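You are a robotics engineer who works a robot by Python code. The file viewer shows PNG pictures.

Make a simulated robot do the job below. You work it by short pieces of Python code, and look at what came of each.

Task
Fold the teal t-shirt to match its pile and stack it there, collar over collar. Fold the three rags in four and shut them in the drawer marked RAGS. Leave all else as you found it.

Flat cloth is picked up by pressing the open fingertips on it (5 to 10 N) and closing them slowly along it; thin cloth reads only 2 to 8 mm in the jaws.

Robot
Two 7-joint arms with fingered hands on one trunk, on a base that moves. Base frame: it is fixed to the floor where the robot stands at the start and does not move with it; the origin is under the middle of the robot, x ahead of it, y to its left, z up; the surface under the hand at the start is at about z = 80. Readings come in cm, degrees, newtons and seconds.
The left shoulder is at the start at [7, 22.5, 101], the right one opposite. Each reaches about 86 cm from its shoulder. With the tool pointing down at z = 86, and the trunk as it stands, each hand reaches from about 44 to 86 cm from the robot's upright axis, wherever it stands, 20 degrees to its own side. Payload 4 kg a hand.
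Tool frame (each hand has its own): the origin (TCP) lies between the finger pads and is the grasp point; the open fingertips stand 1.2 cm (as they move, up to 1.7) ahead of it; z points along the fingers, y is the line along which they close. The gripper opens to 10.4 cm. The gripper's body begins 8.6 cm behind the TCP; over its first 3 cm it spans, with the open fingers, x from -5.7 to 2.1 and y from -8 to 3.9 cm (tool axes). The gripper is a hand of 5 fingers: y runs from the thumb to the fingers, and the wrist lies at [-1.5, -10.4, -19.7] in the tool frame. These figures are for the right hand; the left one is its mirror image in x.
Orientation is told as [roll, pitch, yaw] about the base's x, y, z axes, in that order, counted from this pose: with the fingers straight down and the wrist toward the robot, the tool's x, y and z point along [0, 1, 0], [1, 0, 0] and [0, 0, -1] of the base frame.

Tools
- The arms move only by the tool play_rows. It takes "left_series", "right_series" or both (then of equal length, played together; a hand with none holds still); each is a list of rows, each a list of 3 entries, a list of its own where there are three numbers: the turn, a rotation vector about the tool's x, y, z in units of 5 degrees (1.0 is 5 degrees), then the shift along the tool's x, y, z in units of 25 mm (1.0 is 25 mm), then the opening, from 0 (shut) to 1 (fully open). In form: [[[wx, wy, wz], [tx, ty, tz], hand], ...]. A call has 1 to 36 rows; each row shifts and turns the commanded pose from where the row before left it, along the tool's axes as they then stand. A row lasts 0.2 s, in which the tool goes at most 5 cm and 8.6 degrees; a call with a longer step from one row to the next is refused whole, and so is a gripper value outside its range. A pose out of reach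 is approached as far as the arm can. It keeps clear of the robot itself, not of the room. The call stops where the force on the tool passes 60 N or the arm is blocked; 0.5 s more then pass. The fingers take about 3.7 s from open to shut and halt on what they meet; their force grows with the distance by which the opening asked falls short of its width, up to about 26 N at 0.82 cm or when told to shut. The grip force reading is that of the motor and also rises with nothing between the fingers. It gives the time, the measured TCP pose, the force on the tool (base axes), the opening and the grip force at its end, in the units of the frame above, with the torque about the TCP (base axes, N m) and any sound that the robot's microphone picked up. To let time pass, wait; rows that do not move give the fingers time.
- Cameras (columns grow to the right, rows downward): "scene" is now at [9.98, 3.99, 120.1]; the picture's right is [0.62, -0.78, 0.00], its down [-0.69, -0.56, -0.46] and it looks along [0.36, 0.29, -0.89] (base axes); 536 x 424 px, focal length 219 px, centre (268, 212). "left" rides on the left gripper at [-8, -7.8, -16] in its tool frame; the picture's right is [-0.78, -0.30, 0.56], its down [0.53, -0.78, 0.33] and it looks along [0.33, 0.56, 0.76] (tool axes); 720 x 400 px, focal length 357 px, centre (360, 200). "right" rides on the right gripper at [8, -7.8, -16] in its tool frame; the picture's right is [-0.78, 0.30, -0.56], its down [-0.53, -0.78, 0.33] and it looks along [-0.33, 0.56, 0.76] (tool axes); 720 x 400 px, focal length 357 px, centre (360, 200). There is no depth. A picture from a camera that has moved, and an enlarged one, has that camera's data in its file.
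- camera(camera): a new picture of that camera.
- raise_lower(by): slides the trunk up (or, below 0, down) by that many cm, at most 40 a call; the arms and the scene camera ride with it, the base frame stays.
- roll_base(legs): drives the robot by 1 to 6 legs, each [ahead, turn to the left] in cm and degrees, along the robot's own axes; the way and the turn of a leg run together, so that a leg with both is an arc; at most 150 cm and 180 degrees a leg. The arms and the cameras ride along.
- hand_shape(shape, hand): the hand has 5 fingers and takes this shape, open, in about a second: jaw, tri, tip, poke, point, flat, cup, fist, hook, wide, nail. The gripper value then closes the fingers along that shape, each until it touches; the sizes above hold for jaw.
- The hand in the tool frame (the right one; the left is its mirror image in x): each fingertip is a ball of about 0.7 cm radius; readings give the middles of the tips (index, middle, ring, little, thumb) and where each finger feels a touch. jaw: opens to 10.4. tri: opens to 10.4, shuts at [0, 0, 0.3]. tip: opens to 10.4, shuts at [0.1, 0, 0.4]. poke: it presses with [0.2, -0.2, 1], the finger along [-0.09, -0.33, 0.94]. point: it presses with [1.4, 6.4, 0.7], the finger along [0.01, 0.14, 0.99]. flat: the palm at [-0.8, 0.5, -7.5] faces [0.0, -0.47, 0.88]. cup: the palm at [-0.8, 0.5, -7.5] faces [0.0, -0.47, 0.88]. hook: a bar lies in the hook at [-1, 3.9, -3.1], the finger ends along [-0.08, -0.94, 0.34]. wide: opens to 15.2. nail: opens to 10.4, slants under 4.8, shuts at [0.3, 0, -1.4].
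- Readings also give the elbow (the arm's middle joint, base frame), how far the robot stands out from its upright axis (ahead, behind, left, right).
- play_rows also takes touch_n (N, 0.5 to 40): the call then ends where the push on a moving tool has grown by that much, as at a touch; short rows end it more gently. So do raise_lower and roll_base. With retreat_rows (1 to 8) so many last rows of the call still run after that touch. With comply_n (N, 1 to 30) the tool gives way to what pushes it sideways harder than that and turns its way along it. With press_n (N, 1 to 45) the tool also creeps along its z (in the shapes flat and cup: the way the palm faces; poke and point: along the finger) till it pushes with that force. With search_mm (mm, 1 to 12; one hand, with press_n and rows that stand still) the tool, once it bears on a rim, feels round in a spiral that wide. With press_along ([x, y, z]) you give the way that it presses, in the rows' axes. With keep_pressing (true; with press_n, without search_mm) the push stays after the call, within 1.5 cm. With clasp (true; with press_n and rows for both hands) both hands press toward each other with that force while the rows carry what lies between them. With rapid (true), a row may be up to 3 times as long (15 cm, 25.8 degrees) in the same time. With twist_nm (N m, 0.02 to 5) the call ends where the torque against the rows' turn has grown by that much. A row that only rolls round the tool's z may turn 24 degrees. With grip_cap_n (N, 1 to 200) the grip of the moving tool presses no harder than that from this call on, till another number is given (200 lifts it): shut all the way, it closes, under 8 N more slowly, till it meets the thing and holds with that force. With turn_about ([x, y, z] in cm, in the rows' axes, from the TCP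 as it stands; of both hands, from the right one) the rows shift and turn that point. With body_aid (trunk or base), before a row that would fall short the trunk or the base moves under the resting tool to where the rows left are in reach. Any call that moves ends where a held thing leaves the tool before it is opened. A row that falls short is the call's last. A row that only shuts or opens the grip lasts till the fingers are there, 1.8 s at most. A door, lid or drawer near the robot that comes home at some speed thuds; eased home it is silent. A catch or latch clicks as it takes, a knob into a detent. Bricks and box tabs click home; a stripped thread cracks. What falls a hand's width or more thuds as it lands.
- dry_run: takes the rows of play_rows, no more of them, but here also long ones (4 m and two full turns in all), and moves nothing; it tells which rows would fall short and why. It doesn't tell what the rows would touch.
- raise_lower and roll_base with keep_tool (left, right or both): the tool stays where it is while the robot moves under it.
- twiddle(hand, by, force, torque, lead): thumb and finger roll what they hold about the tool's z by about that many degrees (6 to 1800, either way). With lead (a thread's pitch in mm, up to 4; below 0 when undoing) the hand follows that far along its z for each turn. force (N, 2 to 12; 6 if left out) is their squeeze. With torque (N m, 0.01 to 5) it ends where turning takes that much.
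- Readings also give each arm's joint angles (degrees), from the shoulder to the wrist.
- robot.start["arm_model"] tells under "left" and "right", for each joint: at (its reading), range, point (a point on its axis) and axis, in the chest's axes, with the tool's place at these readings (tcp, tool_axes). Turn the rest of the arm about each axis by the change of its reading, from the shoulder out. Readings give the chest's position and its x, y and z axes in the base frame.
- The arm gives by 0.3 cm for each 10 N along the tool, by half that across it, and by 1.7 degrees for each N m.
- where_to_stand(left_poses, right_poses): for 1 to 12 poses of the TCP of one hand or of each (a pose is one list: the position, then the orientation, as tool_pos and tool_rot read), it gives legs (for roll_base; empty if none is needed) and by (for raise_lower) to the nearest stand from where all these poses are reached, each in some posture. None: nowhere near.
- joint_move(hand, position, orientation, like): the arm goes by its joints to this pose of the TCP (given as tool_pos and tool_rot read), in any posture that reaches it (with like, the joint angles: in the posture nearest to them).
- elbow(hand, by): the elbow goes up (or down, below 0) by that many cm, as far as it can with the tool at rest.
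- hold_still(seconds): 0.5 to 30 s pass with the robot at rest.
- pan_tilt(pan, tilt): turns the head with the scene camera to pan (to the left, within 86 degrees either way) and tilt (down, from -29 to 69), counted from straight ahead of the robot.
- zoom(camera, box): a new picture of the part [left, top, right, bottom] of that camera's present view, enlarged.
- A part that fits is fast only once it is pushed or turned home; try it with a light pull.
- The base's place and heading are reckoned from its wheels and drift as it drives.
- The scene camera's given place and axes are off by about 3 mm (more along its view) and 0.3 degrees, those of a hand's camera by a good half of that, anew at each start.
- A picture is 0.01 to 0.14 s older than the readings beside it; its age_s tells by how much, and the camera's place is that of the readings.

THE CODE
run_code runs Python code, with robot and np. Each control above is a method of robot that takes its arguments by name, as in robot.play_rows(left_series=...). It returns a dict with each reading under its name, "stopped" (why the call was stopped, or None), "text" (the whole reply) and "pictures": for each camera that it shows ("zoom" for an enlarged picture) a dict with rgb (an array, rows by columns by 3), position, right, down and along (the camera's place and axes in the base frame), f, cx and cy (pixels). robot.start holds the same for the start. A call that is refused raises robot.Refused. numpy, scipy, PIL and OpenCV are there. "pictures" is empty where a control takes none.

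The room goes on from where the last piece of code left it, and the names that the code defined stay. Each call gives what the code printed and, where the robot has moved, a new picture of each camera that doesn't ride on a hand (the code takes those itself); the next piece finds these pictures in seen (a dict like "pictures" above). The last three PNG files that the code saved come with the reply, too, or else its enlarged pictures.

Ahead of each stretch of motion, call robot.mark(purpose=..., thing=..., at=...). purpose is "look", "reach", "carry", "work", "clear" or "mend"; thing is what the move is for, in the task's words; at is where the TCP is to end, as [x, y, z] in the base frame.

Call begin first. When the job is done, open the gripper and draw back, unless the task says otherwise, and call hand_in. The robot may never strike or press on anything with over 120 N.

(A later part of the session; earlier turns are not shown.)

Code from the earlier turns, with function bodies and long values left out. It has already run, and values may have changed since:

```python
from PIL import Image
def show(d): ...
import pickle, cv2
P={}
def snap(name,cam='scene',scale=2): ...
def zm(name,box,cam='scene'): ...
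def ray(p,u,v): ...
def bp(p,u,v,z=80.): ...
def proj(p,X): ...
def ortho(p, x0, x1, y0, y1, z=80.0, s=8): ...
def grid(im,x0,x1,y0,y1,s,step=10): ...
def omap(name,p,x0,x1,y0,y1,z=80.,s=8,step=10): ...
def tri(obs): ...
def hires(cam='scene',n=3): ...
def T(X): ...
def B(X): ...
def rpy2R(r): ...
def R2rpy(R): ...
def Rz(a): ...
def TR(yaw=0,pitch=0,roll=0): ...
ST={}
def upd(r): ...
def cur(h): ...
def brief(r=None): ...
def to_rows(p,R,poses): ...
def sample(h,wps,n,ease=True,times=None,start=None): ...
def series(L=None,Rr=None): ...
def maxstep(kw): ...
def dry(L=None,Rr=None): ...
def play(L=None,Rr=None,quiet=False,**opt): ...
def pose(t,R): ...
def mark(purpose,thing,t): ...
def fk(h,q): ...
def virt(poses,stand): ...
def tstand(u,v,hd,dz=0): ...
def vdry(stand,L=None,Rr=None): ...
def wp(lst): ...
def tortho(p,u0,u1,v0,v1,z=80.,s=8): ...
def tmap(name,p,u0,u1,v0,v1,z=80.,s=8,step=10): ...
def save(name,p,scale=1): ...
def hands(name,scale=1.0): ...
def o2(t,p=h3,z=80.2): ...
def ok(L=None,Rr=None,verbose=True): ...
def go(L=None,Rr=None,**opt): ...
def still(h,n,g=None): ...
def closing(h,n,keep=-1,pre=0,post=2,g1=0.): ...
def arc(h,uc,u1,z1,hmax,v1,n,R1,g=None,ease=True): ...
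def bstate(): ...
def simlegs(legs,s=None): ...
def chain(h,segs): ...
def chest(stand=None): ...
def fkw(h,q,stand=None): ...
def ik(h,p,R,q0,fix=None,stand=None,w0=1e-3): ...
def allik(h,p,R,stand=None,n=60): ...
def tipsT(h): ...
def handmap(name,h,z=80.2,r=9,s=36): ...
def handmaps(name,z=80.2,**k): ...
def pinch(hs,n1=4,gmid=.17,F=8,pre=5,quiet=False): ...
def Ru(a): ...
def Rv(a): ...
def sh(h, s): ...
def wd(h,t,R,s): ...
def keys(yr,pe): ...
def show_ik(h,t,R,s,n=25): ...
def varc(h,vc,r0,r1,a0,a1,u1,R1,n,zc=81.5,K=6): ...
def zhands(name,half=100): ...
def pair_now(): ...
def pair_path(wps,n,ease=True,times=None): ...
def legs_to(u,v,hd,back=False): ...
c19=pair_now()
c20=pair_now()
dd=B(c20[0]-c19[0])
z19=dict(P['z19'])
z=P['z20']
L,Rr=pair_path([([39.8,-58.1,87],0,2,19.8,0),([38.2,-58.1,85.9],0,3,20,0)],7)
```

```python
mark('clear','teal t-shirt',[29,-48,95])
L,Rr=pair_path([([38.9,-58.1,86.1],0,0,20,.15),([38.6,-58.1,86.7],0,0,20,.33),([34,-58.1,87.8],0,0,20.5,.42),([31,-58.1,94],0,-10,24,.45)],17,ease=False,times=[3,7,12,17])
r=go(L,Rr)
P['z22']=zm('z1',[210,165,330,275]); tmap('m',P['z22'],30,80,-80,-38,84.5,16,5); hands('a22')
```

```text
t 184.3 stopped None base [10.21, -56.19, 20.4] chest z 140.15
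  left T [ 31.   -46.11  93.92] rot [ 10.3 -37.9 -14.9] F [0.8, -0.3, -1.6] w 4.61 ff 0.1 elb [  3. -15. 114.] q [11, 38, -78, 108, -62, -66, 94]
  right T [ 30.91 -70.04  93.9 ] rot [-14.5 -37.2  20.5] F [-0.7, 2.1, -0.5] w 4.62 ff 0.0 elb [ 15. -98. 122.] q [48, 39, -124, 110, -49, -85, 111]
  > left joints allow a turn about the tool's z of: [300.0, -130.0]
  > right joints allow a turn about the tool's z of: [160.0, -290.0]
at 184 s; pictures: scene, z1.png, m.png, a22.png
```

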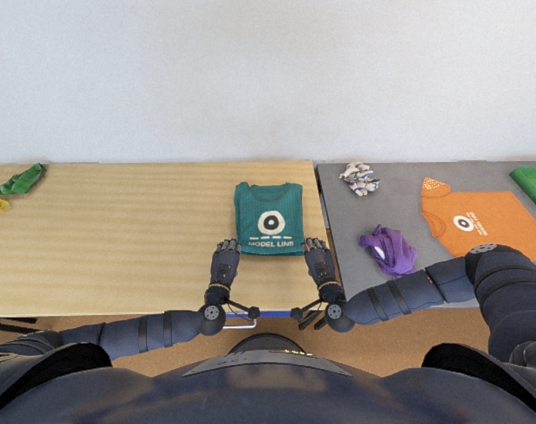

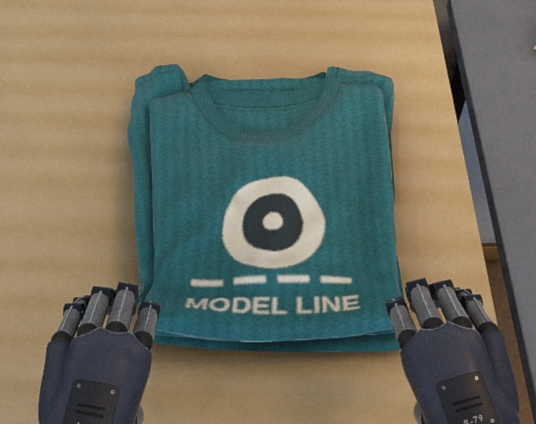

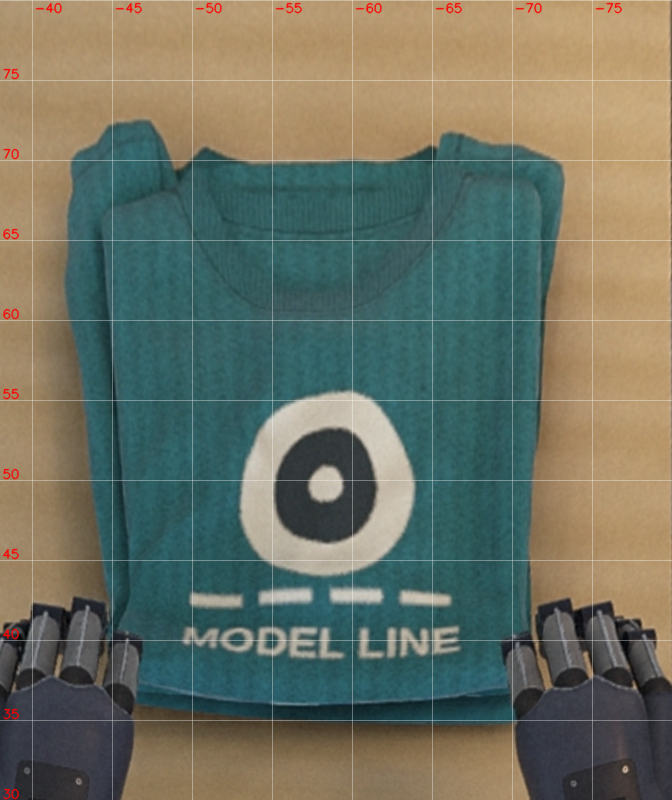

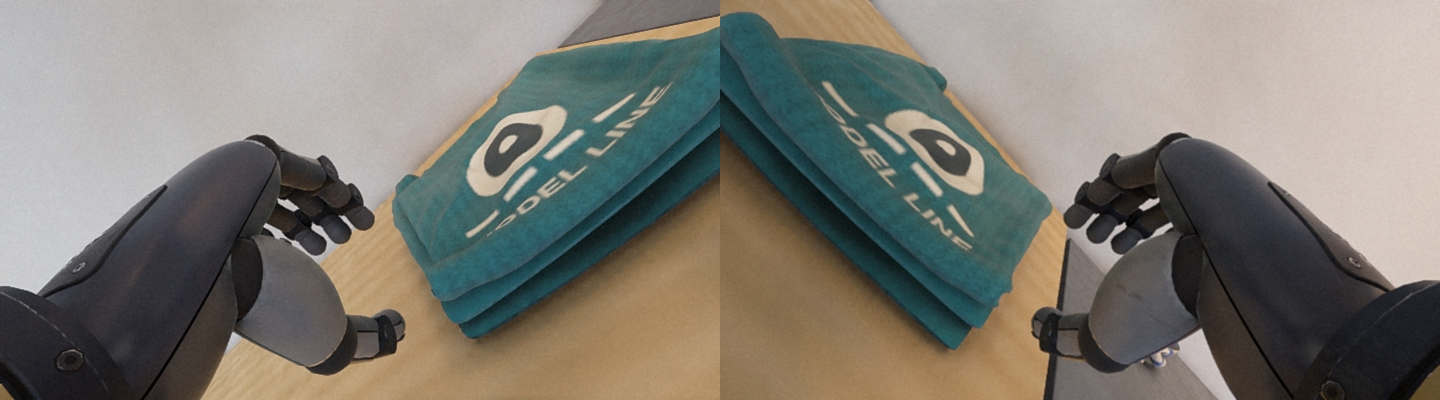

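```python
a=zm('z1',[228,172,278,222]); b=zm('z2',[370,150,490,330],'left'); c=robot.zoom(camera='right',box=[150,40,350,330])['pictures']['zoom']; Image.fromarray(c['rgb']).save('z3.png')
```

```text
at 184 s; pictures: z1.png, z2.png, z3.png
```

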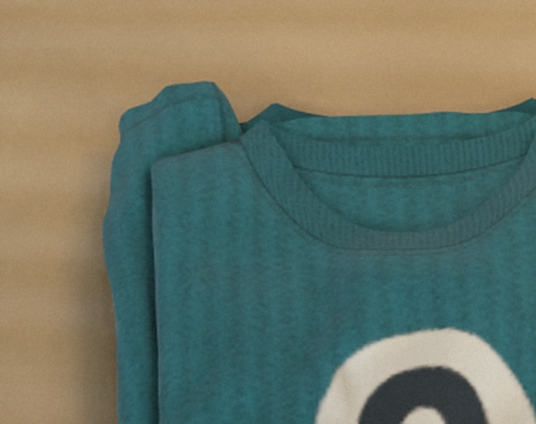

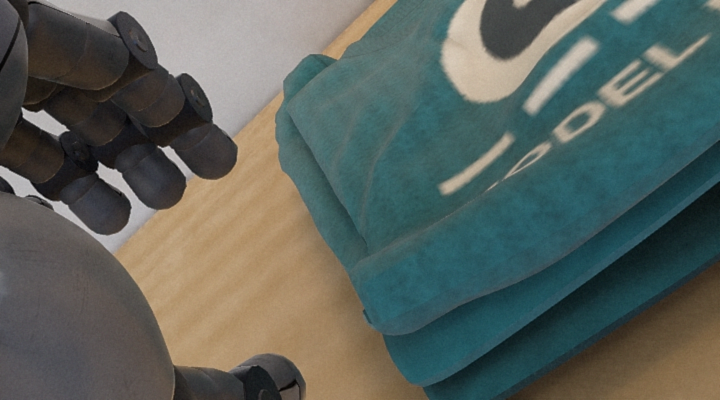

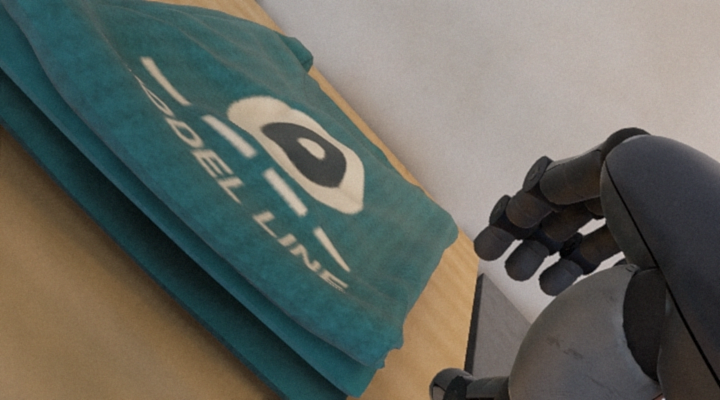

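```python
def overlay(name,p,rays,zs):
    im=p['rgb'].copy()
    for (q,u,v) in rays:
        for z in zs:
            X=bp(q,u,v,z); x,y=proj(p,X); cv2.circle(im,(int(x),int(y)),2,(255,255,0),-1); cv2.putText(im,str(z),(int(x)+3,int(y)),0,.35,(255,255,0),1,cv2.LINE_AA)
    Image.fromarray(im).save(name+'.png')
b=robot.zoom(camera='left',box=[375,160,455,260])['pictures']['zoom']
overlay('o1',b,[(a,104,235),(a,200,82),(a,153,160)],[82,83,84,85,86])
z=P['z22']
c=robot.zoom(camera='right',box=[270,160,350,280])['pictures']['zoom']
overlay('o2',c,[(z,393,80),(z,381,90)],[82,83,84,85,86])
for pt in[(104,235),(200,82),(122,118),(153,160),(247,135)]: print(T(bp(a,*pt,83.5)))
print(T(bp(z,393,80,83.5)),T(bp(z,388,150,83.5)),T(bp(z,381,90,84.5)))
```

```text
[ 62.59 -41.96  83.5 ]
[ 73.4  -46.54  83.5 ]
[ 70.79 -42.36  83.5 ]
[ 67.72 -44.24  83.5 ]
[ 69.42 -49.28  83.5 ]
[ 70.33 -73.5   83.5 ] [ 59.71 -71.78  83.5 ] [ 67.88 -71.68  84.5 ]
at 184 s; pictures: o1.png, o2.png
```

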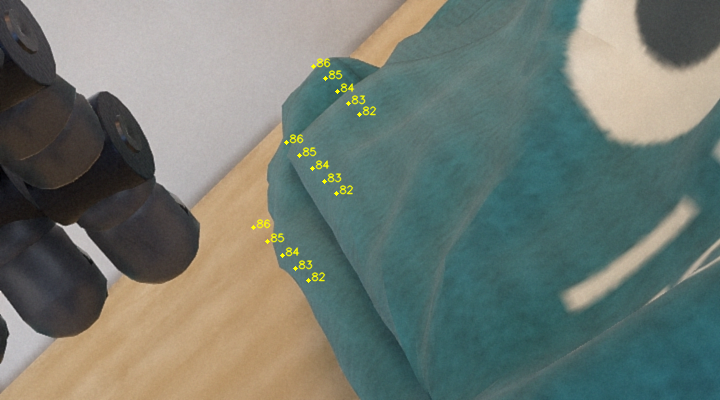

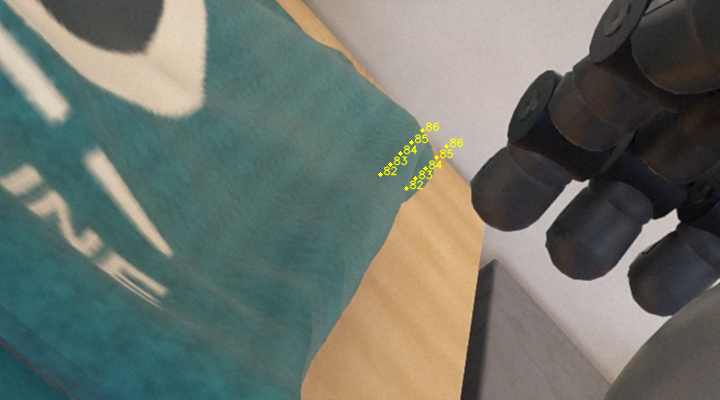

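```python
mark('reach','teal t-shirt, hem corners on the pile',[65.4,-43.2,86])
L=sample('left',[([50,-42,96],TR(-30,15),.66)],10); Rr=sample('right',[([50,-76,96],TR(5,15),.3)],10)
r=go(L,Rr,quiet=True)
r=robot.raise_lower(by=-26,keep_tool='both'); brief(r)
L=sample('left',[([63,-43,91],TR(-40,5),.66),([65.4,-43.2,88.2],TR(-40,5),.66)],9); Rr=sample('right',[([64,-77,90],TR(0,10),.3),([67.3,-76.8,86.5],TR(0,10),.3)],9)
r=go(L,Rr); hands('a23'); handmaps('hm',85)
```

```text
t 191.1 stopped None base [10.21, -56.19, 20.4] chest z 114.38
  left T [ 50.06 -41.97  96.04] rot [  0.3 -15.1 -30.3] F [-0.4, -0.8, -1.4] w 6.85 ff 0.1 elb [ 19.  -9. 117.] q [97, 53, -102, 108, 58, -38, 44]
  right T [ 50.04 -75.99  96.  ] rot [  0.2 -14.9   4.9] F [-1.3, 1.3, 0.7] w 3.28 ff 0.1 elb [  17. -103.  121.] q [110, 50, -118, 112, 43, -50, 80]
t 193.3 stopped None base [10.21, -56.19, 20.4] chest z 114.06
  left T [ 65.3  -43.16  88.01] rot [ -0.4  -4.7 -39.8] F [-0.1, -0.3, -1.0] w 6.85 ff 0.1 elb [ 28. -23. 111.] q [84, 22, -92, 45, 105, -43, -23]
  right T [ 67.24 -76.77  86.4 ] rot [  0.2 -10.    0.1] F [-1.2, 0.9, 1.4] w 3.28 ff 0.0 elb [ 27. -91. 114.] q [92, 24, -117, 57, 67, -33, 56]
  > left joints allow a turn about the tool's z of: [20.0, -100.0]
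  > right joints allow a turn about the tool's z of: [60.0, -10.0]
at 193 s; pictures: scene, a23.png, hm.png
```

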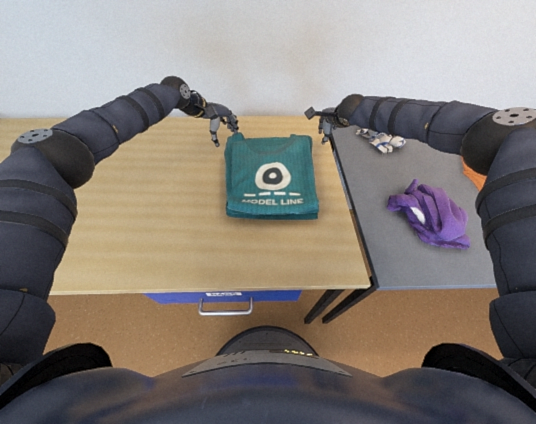

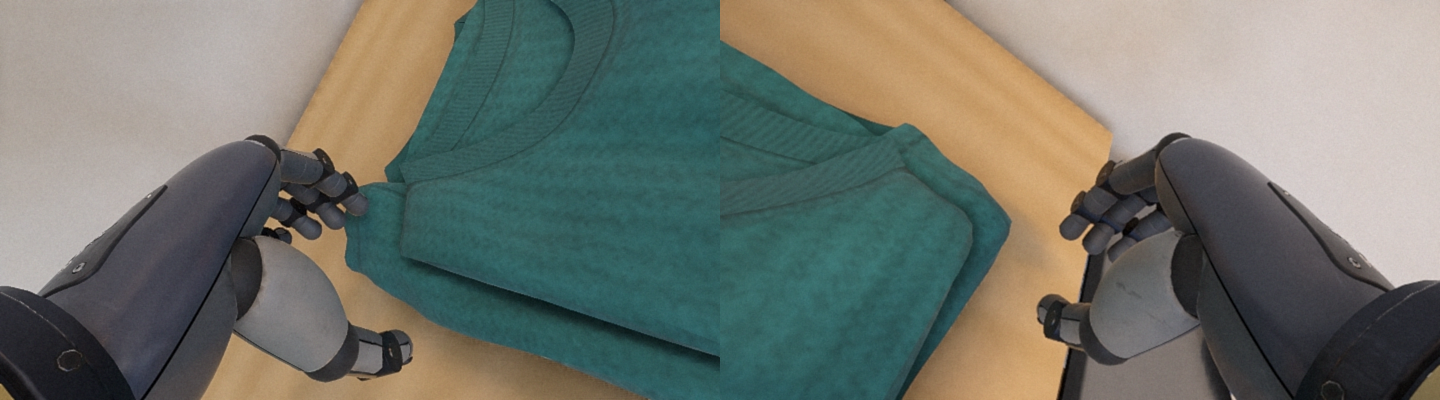

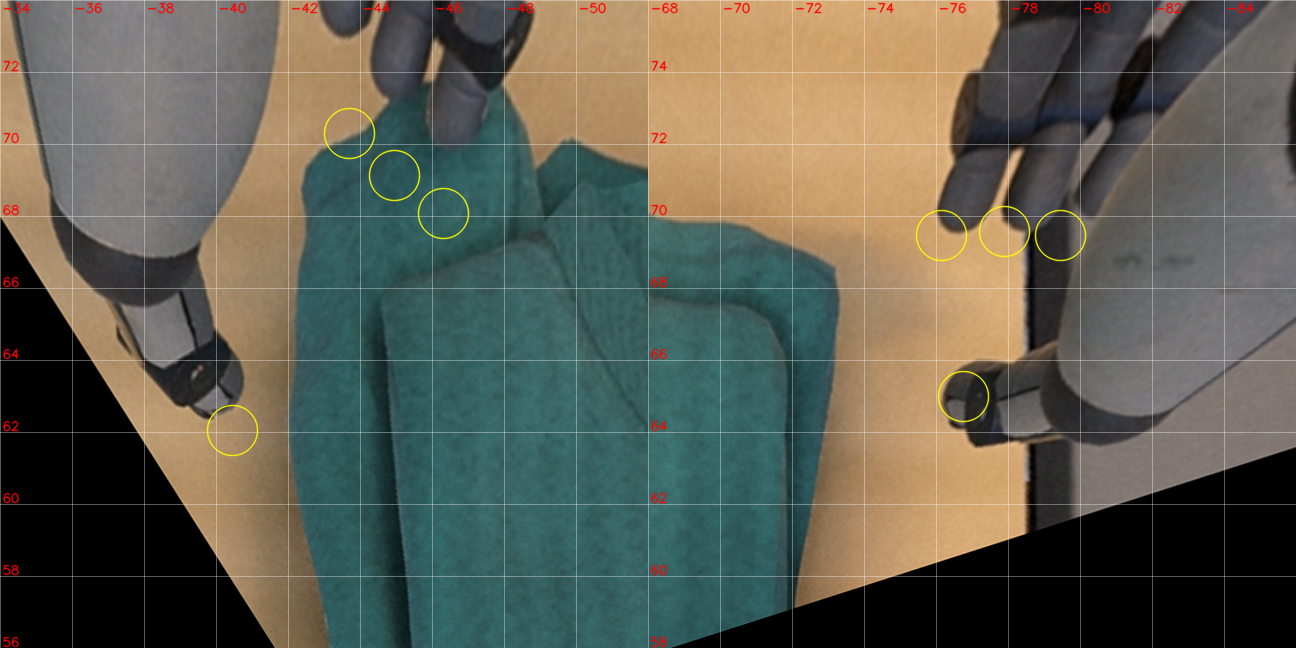

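```python
mark('work','teal t-shirt, square the hem on the pile',[65.3,-46.2,85])
L=sample('left',[([65.3,-43.2,85.7],TR(-40,5))],7); Rr=sample('right',[([65.7,-75.6,84.8],TR(0,8)),([65.6,-72.9,84.7],TR(0,8))],7)
r=go(L,Rr)
r=play(still('left',5),None,press_n=4.5,keep_pressing=True); print(tipsT('left'))
zm('z1',[205,120,335,225])
t=T(cur('left')[0])
r=play(sample('left',[([t[0]-.4,t[1]-2.9,t[2]],None)],8),None,press_n=4.5); print(tipsT('left'))
zm('z2',[205,120,335,225]); hands('a24')
```

```text
t 195.0 stopped None base [10.21, -56.19, 20.4] chest z 114.26
  left T [ 65.4  -43.19  85.7 ] rot [  0.   -5.1 -39.8] F [-1.0, -0.2, -0.4] w 6.85 ff 0.0 elb [ 28. -24. 109.] q [81, 22, -92, 44, 104, -41, -25]
  right T [ 65.63 -72.97  84.6 ] rot [-0.2 -8.  -0.2] F [-0.2, 0.0, 1.2] w 3.28 ff 0.0 elb [ 28. -89. 114.] q [92, 20, -118, 59, 63, -36, 63]
  > left joints allow a turn about the tool's z of: [20.0, -10.0]
  > right joints allow a turn about the tool's z of: [60.0, -10.0]
t 196.5 stopped None base [10.21, -56.19, 20.4] chest z 114.26
  left T [ 65.47 -43.33  85.22] rot [  0.1  -5.6 -39.7] F [-2.1, 1.9, 5.2] w 6.86 ff 0.1 elb [ 28. -24. 109.] q [80, 21, -91, 43, 104, -40, -25]
  right T [ 65.58 -72.95  84.68] rot [-0.2 -8.1 -0.2] F [-0.2, 0.2, 1.1] w 3.33 ff 2.1 elb [ 28. -89. 114.] q [92, 20, -118, 59, 63, -36, 63]
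  > left_mean force: [-1.02, 0.49, 2.3]
  > left_still pressing with: 4.5
  > right_mean force: [-0.26, 0.0, 1.22]
  > left joints allow a turn about the tool's z of: [20.0, -10.0]
[[ 68.25 -46.49  85.19]
 [ 69.31 -45.12  85.2 ]
 [ 70.46 -43.87  85.56]
 [ 71.05 -42.62  86.81]
 [ 62.23 -40.63  84.47]]
t 198.6 stopped None base [10.21, -56.19, 20.4] chest z 114.26
  left T [ 65.06 -46.13  85.09] rot [  0.1  -5.5 -39.6] F [-0.4, 2.9, 2.6] w 6.87 ff 0.1 elb [ 28. -25. 109.] q [81, 19, -92, 45, 101, -39, -20]
  right T [ 65.62 -73.    84.71] rot [-0.2 -8.1 -0.2] F [-0.3, 1.7, 0.4] w 2.33 ff 0.0 elb [ 27. -89. 114.] q [92, 20, -118, 59, 63, -36, 63]
  > left joints allow a turn about the tool's z of: [20.0, -10.0]
[[ 67.85 -49.07  85.04]
 [ 68.9  -47.92  85.06]
 [ 70.05 -46.66  85.43]
 [ 70.64 -45.41  86.67]
 [ 61.81 -43.44  84.35]]
at 199 s; pictures: scene, z1.png, z2.png, a24.png
```

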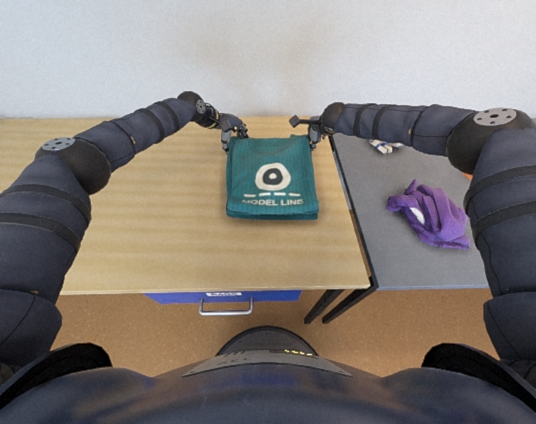

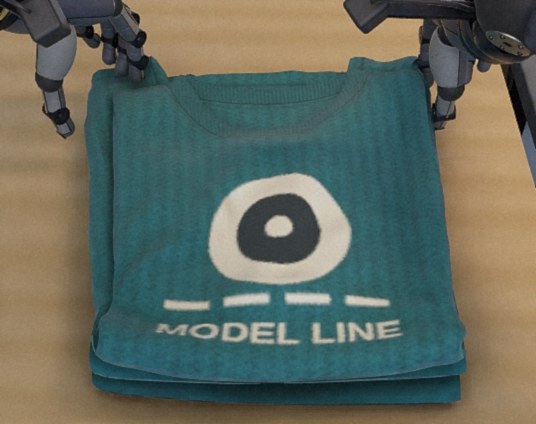

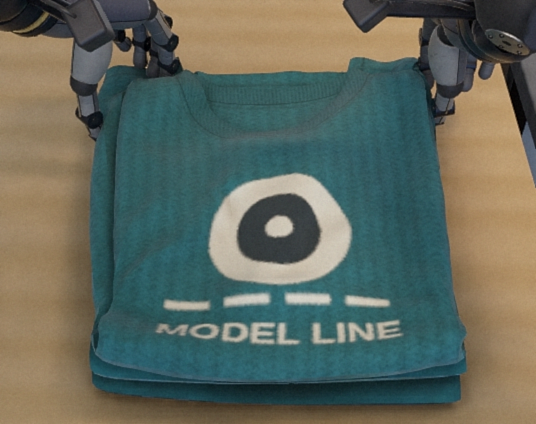

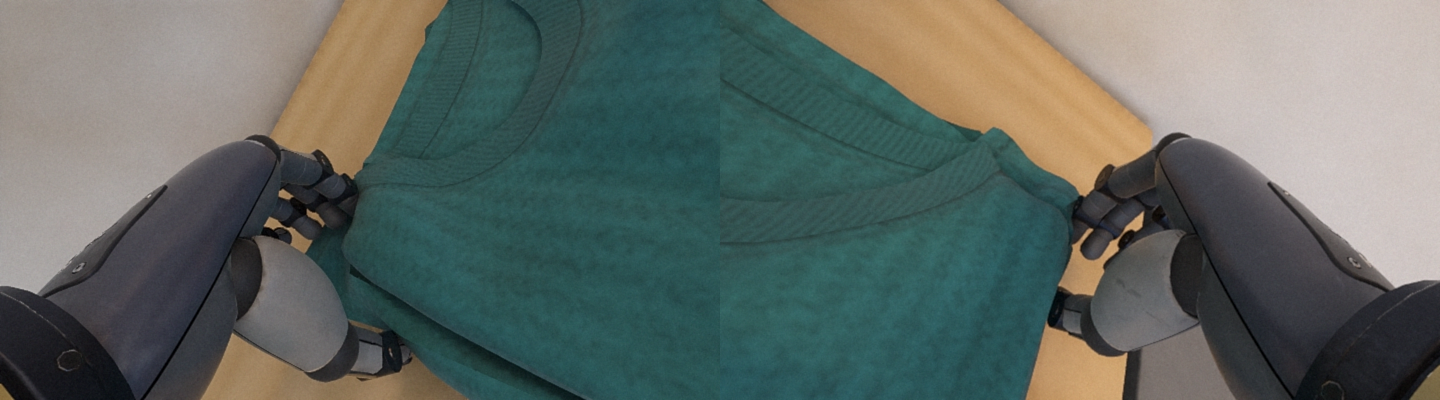

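```python
mark('clear','teal t-shirt',[48,-35,96])
t=T(cur('left')[0])
L=sample('left',[([t[0]+.6,t[1]+.3,88.5],None),([63,-42,94],TR(-35,10)),([48,-33,97],TR(-20,20))],12); Rr=sample('right',[([65.5,-75,86],None,.3),([62,-77,93],None),([48,-79,97],TR(10,20))],12)
r=go(L,Rr)
P['z24']=zm('z1',[205,120,335,225]); tmap('m',P['z24'],30,80,-80,-38,85,16,5); hands('a24')
```

```text
t 201.5 stopped None base [10.21, -56.19, 20.4] chest z 114.18
  left T [ 48.09 -32.9   96.93] rot [  0.3 -20.  -20.4] F [0.3, -0.4, 0.0] w 6.9 ff 0.1 elb [ 11.  -4. 114.] q [92, 69, -97, 117, 49, -39, 50]
  right T [ 48.05 -78.92  97.07] rot [ -0.2 -19.9  10.2] F [-0.2, 2.2, 0.8] w 2.99 ff 0.0 elb [  13. -107.  119.] q [110, 60, -118, 118, 37, -45, 75]
  > left joints allow a turn about the tool's z of: [10.0, -130.0]
  > right joints allow a turn about the tool's z of: [120.0, -30.0]
at 201 s; pictures: scene, z1.png, m.png, a24.png
```

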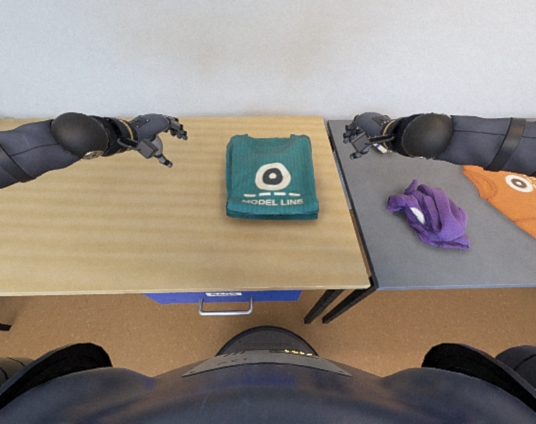

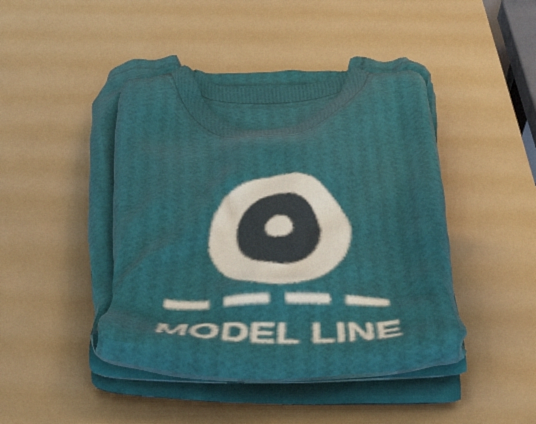

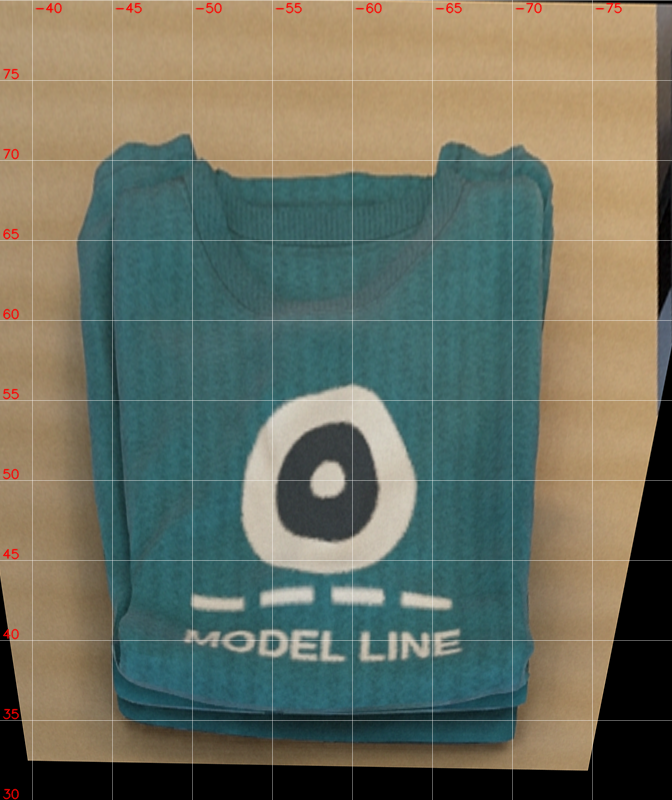

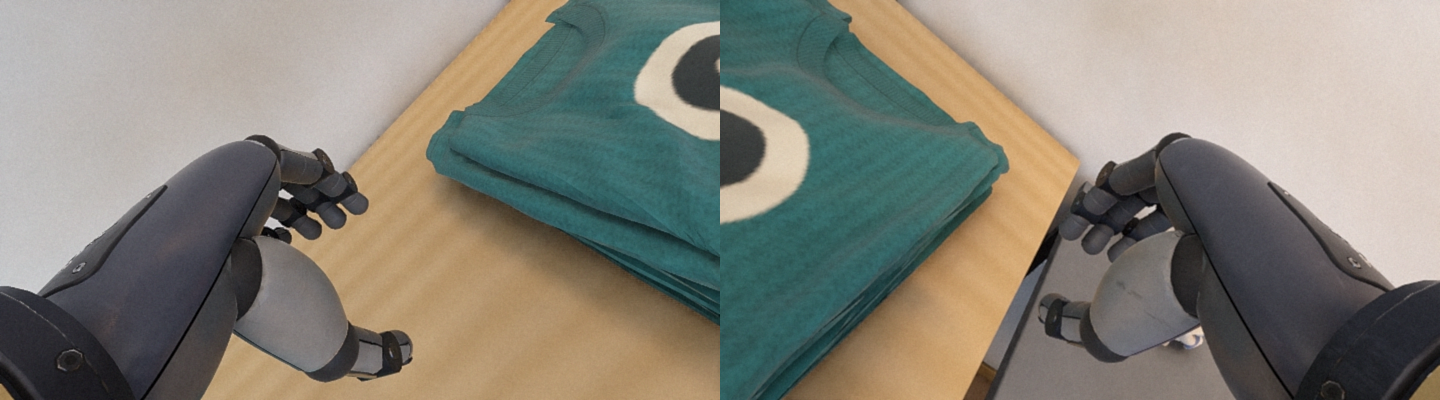

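```python
P['zd']=zm('z1',[140,265,310,340])
h=P['h19']; crop=h['rgb'][880:1020,500:920]; Image.fromarray(crop).resize((1260,420),Image.LANCZOS).save('z2.png')
P['h25']=hires(); tmap('m',P['h25'],5,95,-100,10,80,8,10);
```

```text
at 201 s; pictures: z1.png, z2.png, m.png
```

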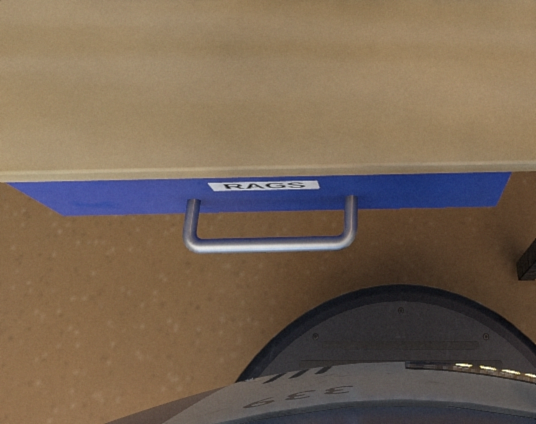

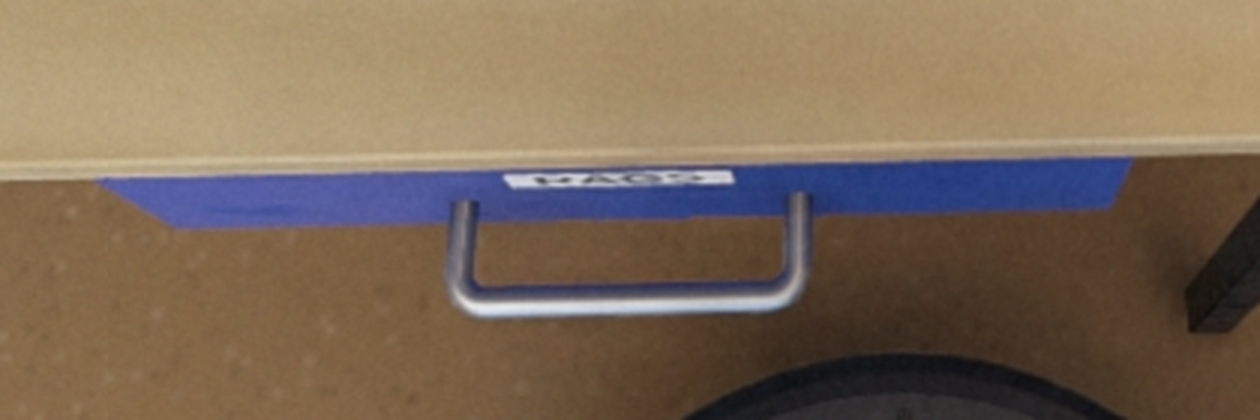

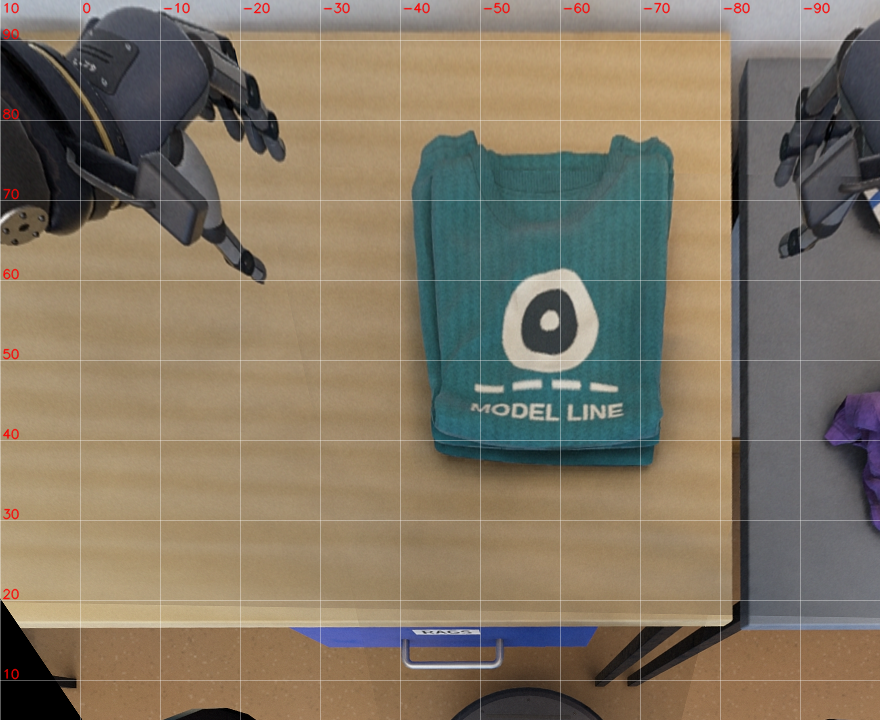

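```python
zd=P['zd']; h=P['h19']
def c2(x,y): return (h,500+x/3,880+y/3)
for nm,a,b in[('bot L',(65,215),(177,229)),('bot R',(495,206),(1112,208)),('post L',(193,202),(466,205)),('post R',(351,198),(799,196)),('bar L',(193,244),(466,300)),('bar R',(347,241),(792,293)),('label BL',(212,192),(510,189))]:
    X,e=tri([(zd,*a),c2(*b)]); print(nm,T(X),e)
print('table edge top',T(bp(zd,0,168,80)),T(bp(zd,535,160,80)))
```

```text
bot L [ 17.84 -23.67  63.58] [array([-0.6,  0.7]), array([ 0.3, -0.5])]
bot R [ 17.86 -65.33  64.04] [array([0.3, 0.1]), array([-0.2, -0.1])]
post L [ 17.51 -37.58  69.39] [array([ 0.3, -0.3]), array([-0.2,  0.2])]
post R [ 17.87 -51.61  68.12] [array([-0.3,  0.1]), array([ 0.2, -0.1])]
bar L [ 14.06 -37.92  68.82] [array([-0.4,  0.5]), array([ 0.2, -0.4])]
bar R [ 13.98 -51.44  69.38] [array([-0.3,  0.1]), array([ 0.2, -0.1])]
label BL [ 17.58 -39.92  72.32] [array([ 0.2, -0.2]), array([-0.1,  0.1])]
table edge top [ 17.68 -25.33  80.  ] [ 17.55 -66.65  80.  ]
at 201 s; pictures: none, as the robot has not moved
```

```python
h=P['h2']
for zz in(75,80,90): print(zz,[T(bp(h,u,v,zz))[:2] for u,v in[(435,470),(0,622),(325,382)]])
for hd in(0,-20):
    s=tstand(-10,16,hd,0); print('heading',hd)
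    for t in([14,-43,69],[-18,-43,69]):
        sols=allik('right',B(t),TR(0,20),s,25); print(t)
        for q in sols:
            if q[5]<0: print('    ',q.round(0),T(fkw('right',q,s)[2][3]).round(0))
tmap('m',P['h17'],10,95,45,90,82,12,5);
```

```text
75 [array([ 37.31, 106.79]), array([-11.38, 106.83]), array([ 37.81, 156.36])]
80 [array([34.52, 96.04]), array([-9.07, 96.07]), array([ 34.97, 140.42])]
90 [array([28.96, 74.53]), array([-4.45, 74.55]), array([ 29.3 , 108.54])]
heading 0
[14, -43, 69]
     [ -5.   9.  84.  89.  63. -89. -80.] [ -6. -14.  82.]
     [   9.    9.   97.   89.   48. -101.  -89.] [  2. -14.  82.]
     [  23.   13.  110.   89.   29. -110. -101.] [  9. -16.  85.]
     [  48.   27.  132.   89.  -11. -115. -132.] [ 17. -23.  94.]
     [ 127.  147. -138.   89.  122.  -35.  -83.] [-24. -26.  97.]
     [  65.   99. -146.   89. -102.  -48. -172.] [ -7. -39. 114.]
[-18, -43, 69]
     [ -27.   18.  122.   58.   66. -115. -111.] [-18. -18.  87.]
     [ -37.   14.  105.   58.   86. -104. -108.] [-22. -16.  89.]
     [ -44.   13.   94.   58.   98.  -97. -108.] [-25. -16.  91.]
     [ -58.   15.   72.   58.  123.  -83. -113.] [-29. -17.  97.]
     [ 161.  116.   43.   58.  -65. -115. -166.] [ -9. -36. 100.]
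     [ -66.   19.   57.   58.  141.  -76. -120.] [-31. -19. 101.]
     [ 126.  111.  102.   58.  -92. -100. -169.] [-14. -37. 106.]
     [ -66.   67.  -57.   58. -101.  -95. -168.] [-16. -36. 107.]
     [ 110.  114.  130.   58. -105.  -93. -168.] [-17. -36. 108.]
heading -20
[14, -43, 69]
     [ -2.  12.  49.  89.  63. -76. -72.] [-14. -16.  82.]
     [ 20.   0.  74.  89.  38. -96. -88.] [ -1. -13.  83.]
     [-16.  29.  31.  89.  82. -54. -64.] [-23. -21.  86.]
     [  45.   -1.  102.   89.    6. -107. -114.] [ 10. -17.  91.]
     [-25.  45.  17.  89. 100. -36. -65.] [-27. -27.  92.]
     [ -24.   75.  -19.   89. -164.  -15. -132.] [-24. -37. 105.]
     [ -18.   79.  -28.   89. -148.  -17. -145.] [-23. -38. 107.]
     [  66.   83. -126.   89. -113.  -27. -169.] [-18. -40. 111.]
[-18, -43, 69]
     [  -9.   18.   98.   75.   62. -115. -102.] [-20. -17.  84.]
     [ -51.   27.   56.   75.  119.  -73. -103.] [-37. -16.  95.]
     [  30.   90. -138.   75. -111.  -78. -172.] [-23. -38. 112.]
     [ -28.   90.  -79.   75. -111.  -78. -172.] [-23. -38. 112.]
at 201 s; pictures: m.png
```

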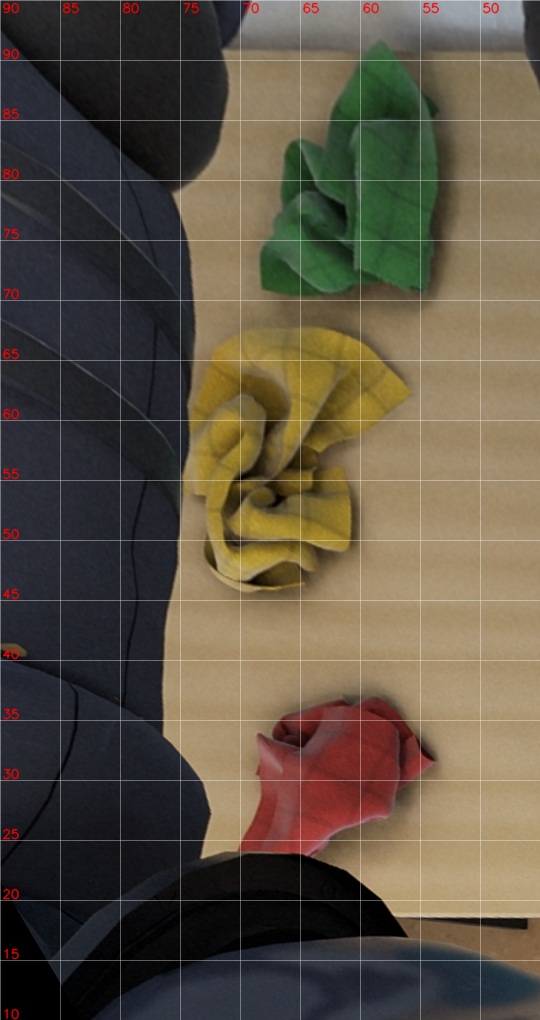

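```python
legs=legs_to(-11,14,-58,back=True); print(legs)
mark('reach','drawer marked RAGS',[14,-44,69])
r=robot.roll_base(legs=legs); brief(r); print(bstate())
r=robot.pan_tilt(pan=-8,tilt=48); upd(r)
P['h26']=hires(); save('h26',P['h26'],.7); tmap('m',P['h26'],-20,60,-90,0,69,10,10);
```

```text
[[0, np.float64(-89.0)], [np.float64(-70.1), 0], [0, np.float64(31.8)]]
t 210.7 stopped None base [-14.76, 8.54, -36.3] chest z 114.18
  left T [ 40.37 -22.89  96.85] rot [  0.3 -19.8 -77. ] F [-0.4, -0.4, 0.0] w 6.9 ff 0.0 elb [ 44.  24. 114.] q [92, 68, -97, 117, 49, -39, 49]
  right T [  1.99 -48.22  97.03] rot [ -0.1 -19.8 -46.4] F [0.6, 1.3, 0.0] w 2.99 ff 0.0 elb [-40. -34. 119.] q [110, 60, -118, 118, 37, -45, 75]
[-10.67  13.3  -57.5 ]
at 212 s; pictures: scene, h26.png, m.png
```

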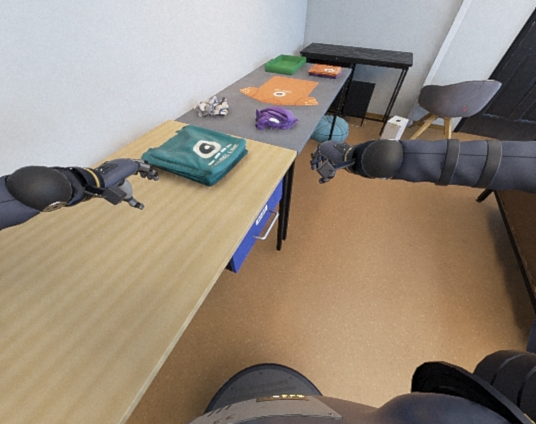

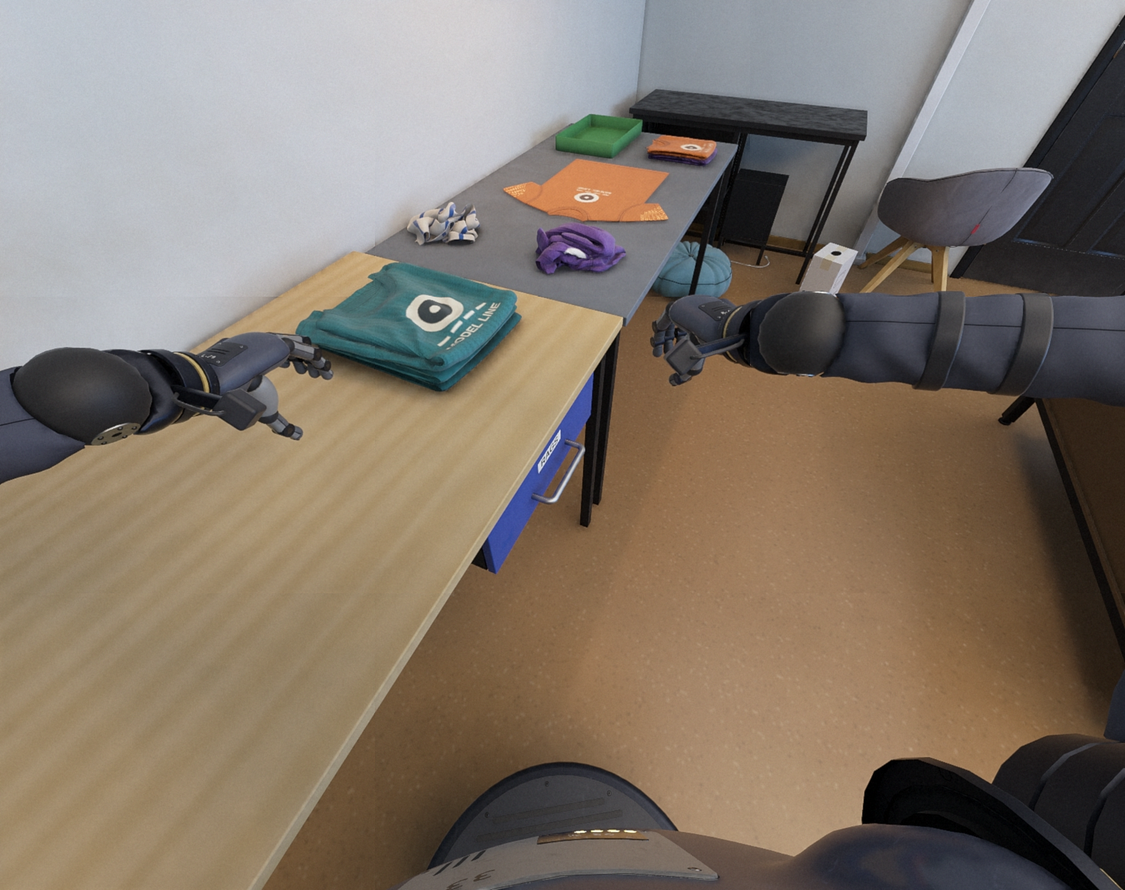

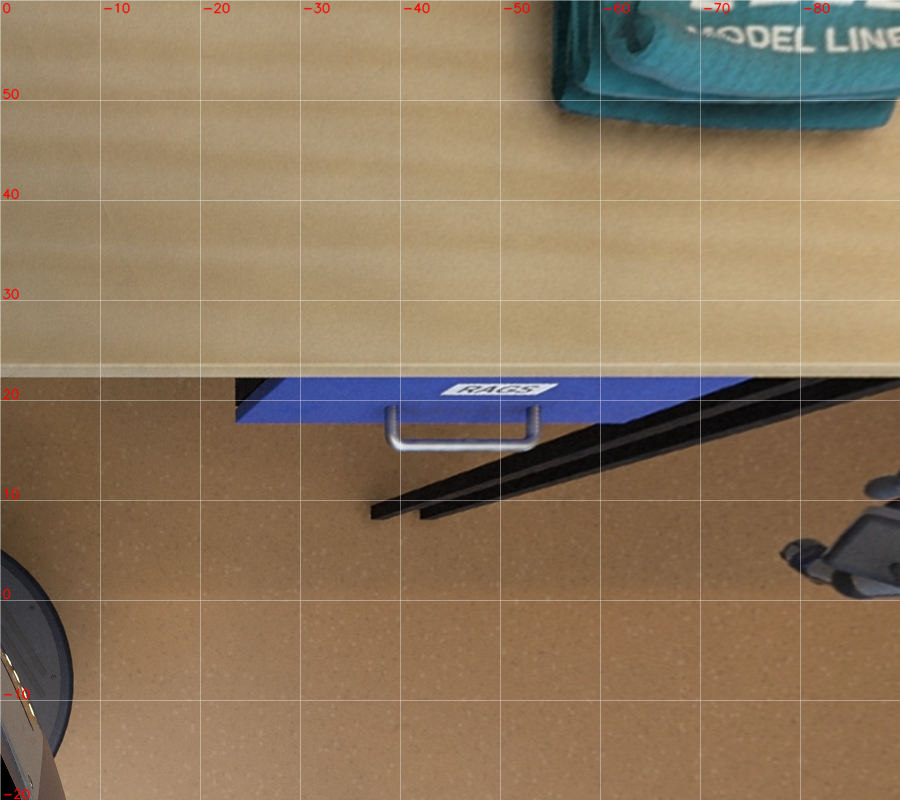

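```python
Rg=TR(0,22)
full=chain('right',[([([9,-45,82],TR(-8,22),.26),([13.4,-44.5,74],Rg,.26)],12),([([15.8,-44.5,68.2],)],4),([([-18,-44.5,68.2],)],12)])
print(ok(None,full))
Rr=sample('right',[([9,-45,83],TR(-8,22),.26),([13.3,-44.5,74.2],Rg,.26)],13)
r=go(None,Rr)
pr=robot.camera(camera='right')['pictures']['right']; P['rd']=pr; save('r',pr,1.5)
im=handmap('hm','right',69,r=12,s=28)
P['zd2']=zm('z1',[215,180,335,280])
```

```text
True
t 214.8 stopped None base [-14.76, 8.54, -36.3] chest z 114.18
  left T [ 40.41 -22.88  96.86] rot [  0.3 -19.8 -77. ] F [0.2, 0.5, -1.0] w 6.9 ff 0.1 elb [ 44.  24. 114.] q [92, 68, -97, 117, 49, -39, 49]
  right T [ 13.31 -44.46  74.16] rot [  0.2 -21.9   0.1] F [1.1, 1.5, 1.0] w 2.68 ff 0.0 elb [-26. -37. 108.] q [80, 35, -122, 74, 27, 16, 56]
  > right joints allow a turn about the tool's z of: [220.0, -90.0]
at 215 s; pictures: scene, r.png, hm.png, z1.png
```

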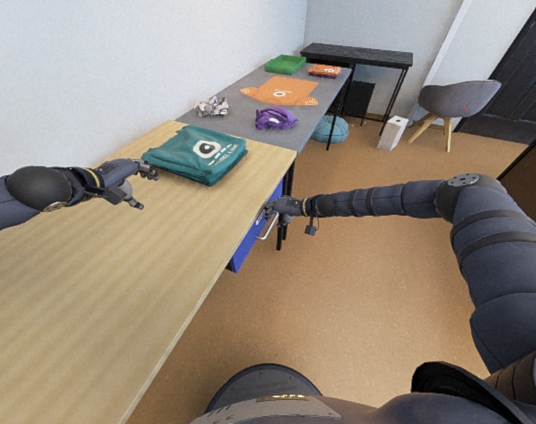

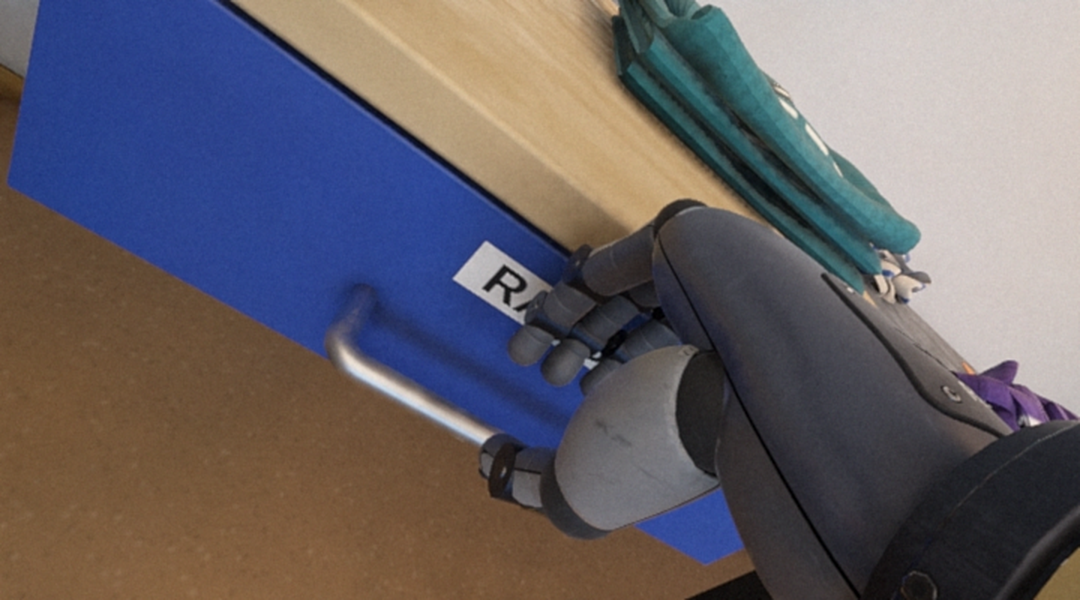

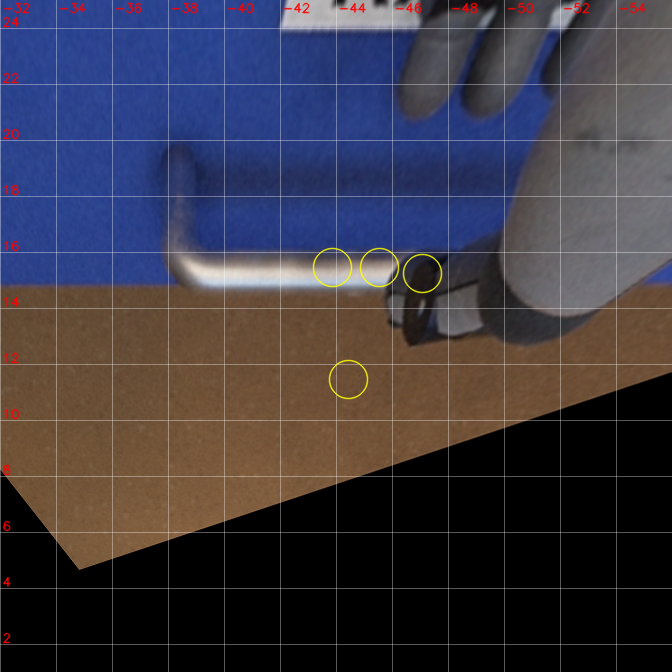

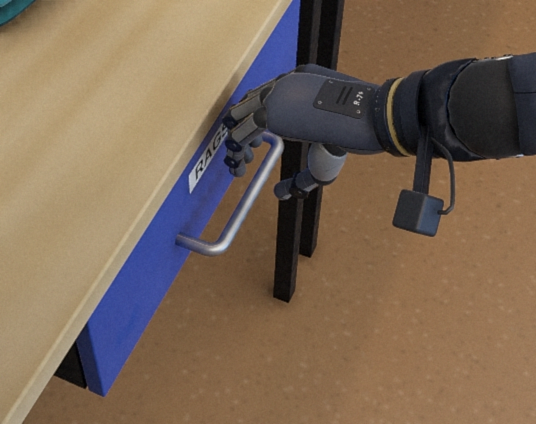

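```python
r=go(None,sample('right',[([15.8,-44.5,67.9],TR(0,22))],6),touch_n=8)
assert r['stopped'] is None
r=play(None,still('right',1,0.)+still('right',1,0.)); print(ST['right_fingertips'])
zm('z1',[215,180,335,280]);
```

```text
t 217.4 stopped stopped in row 5 (right hand): the force on the tool changed by as much as was asked; the commanded pose now lies on the row's line, as far along as the tool got base [-14.76, 8.54, -36.3] chest z 114.18
  left T [ 40.32 -22.89  96.9 ] rot [  0.3 -19.8 -77. ] F [-0.1, 0.2, -0.2] w 6.9 ff 0.2 elb [ 44.  24. 114.] q [92, 68, -97, 117, 49, -39, 49]
  right T [ 14.63 -44.69  70.2 ] rot [ -0.3 -22.8  -0.1] F [-3.4, -0.9, 1.0] w 2.66 ff 0.0 elb [-24. -36. 104.] q [72, 30, -118, 65, 27, 19, 52]
  > right_touch: [-, [-1.06, 5.47, -2.88], -, -, -]
  > right joints allow a turn about the tool's z of: [200.0, -60.0]
  > stopped in row 5 (right hand): the force on the tool changed by as much as was asked; the commanded pose now lies on the row's line, as far along as the tool got
Traceback (most recent call last):
  File "code72", line 3, in <module>
    assert r['stopped'] is None
           ^^^^^^^^^^^^^^^^^^^^
AssertionError
at 217 s; pictures: scene
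```

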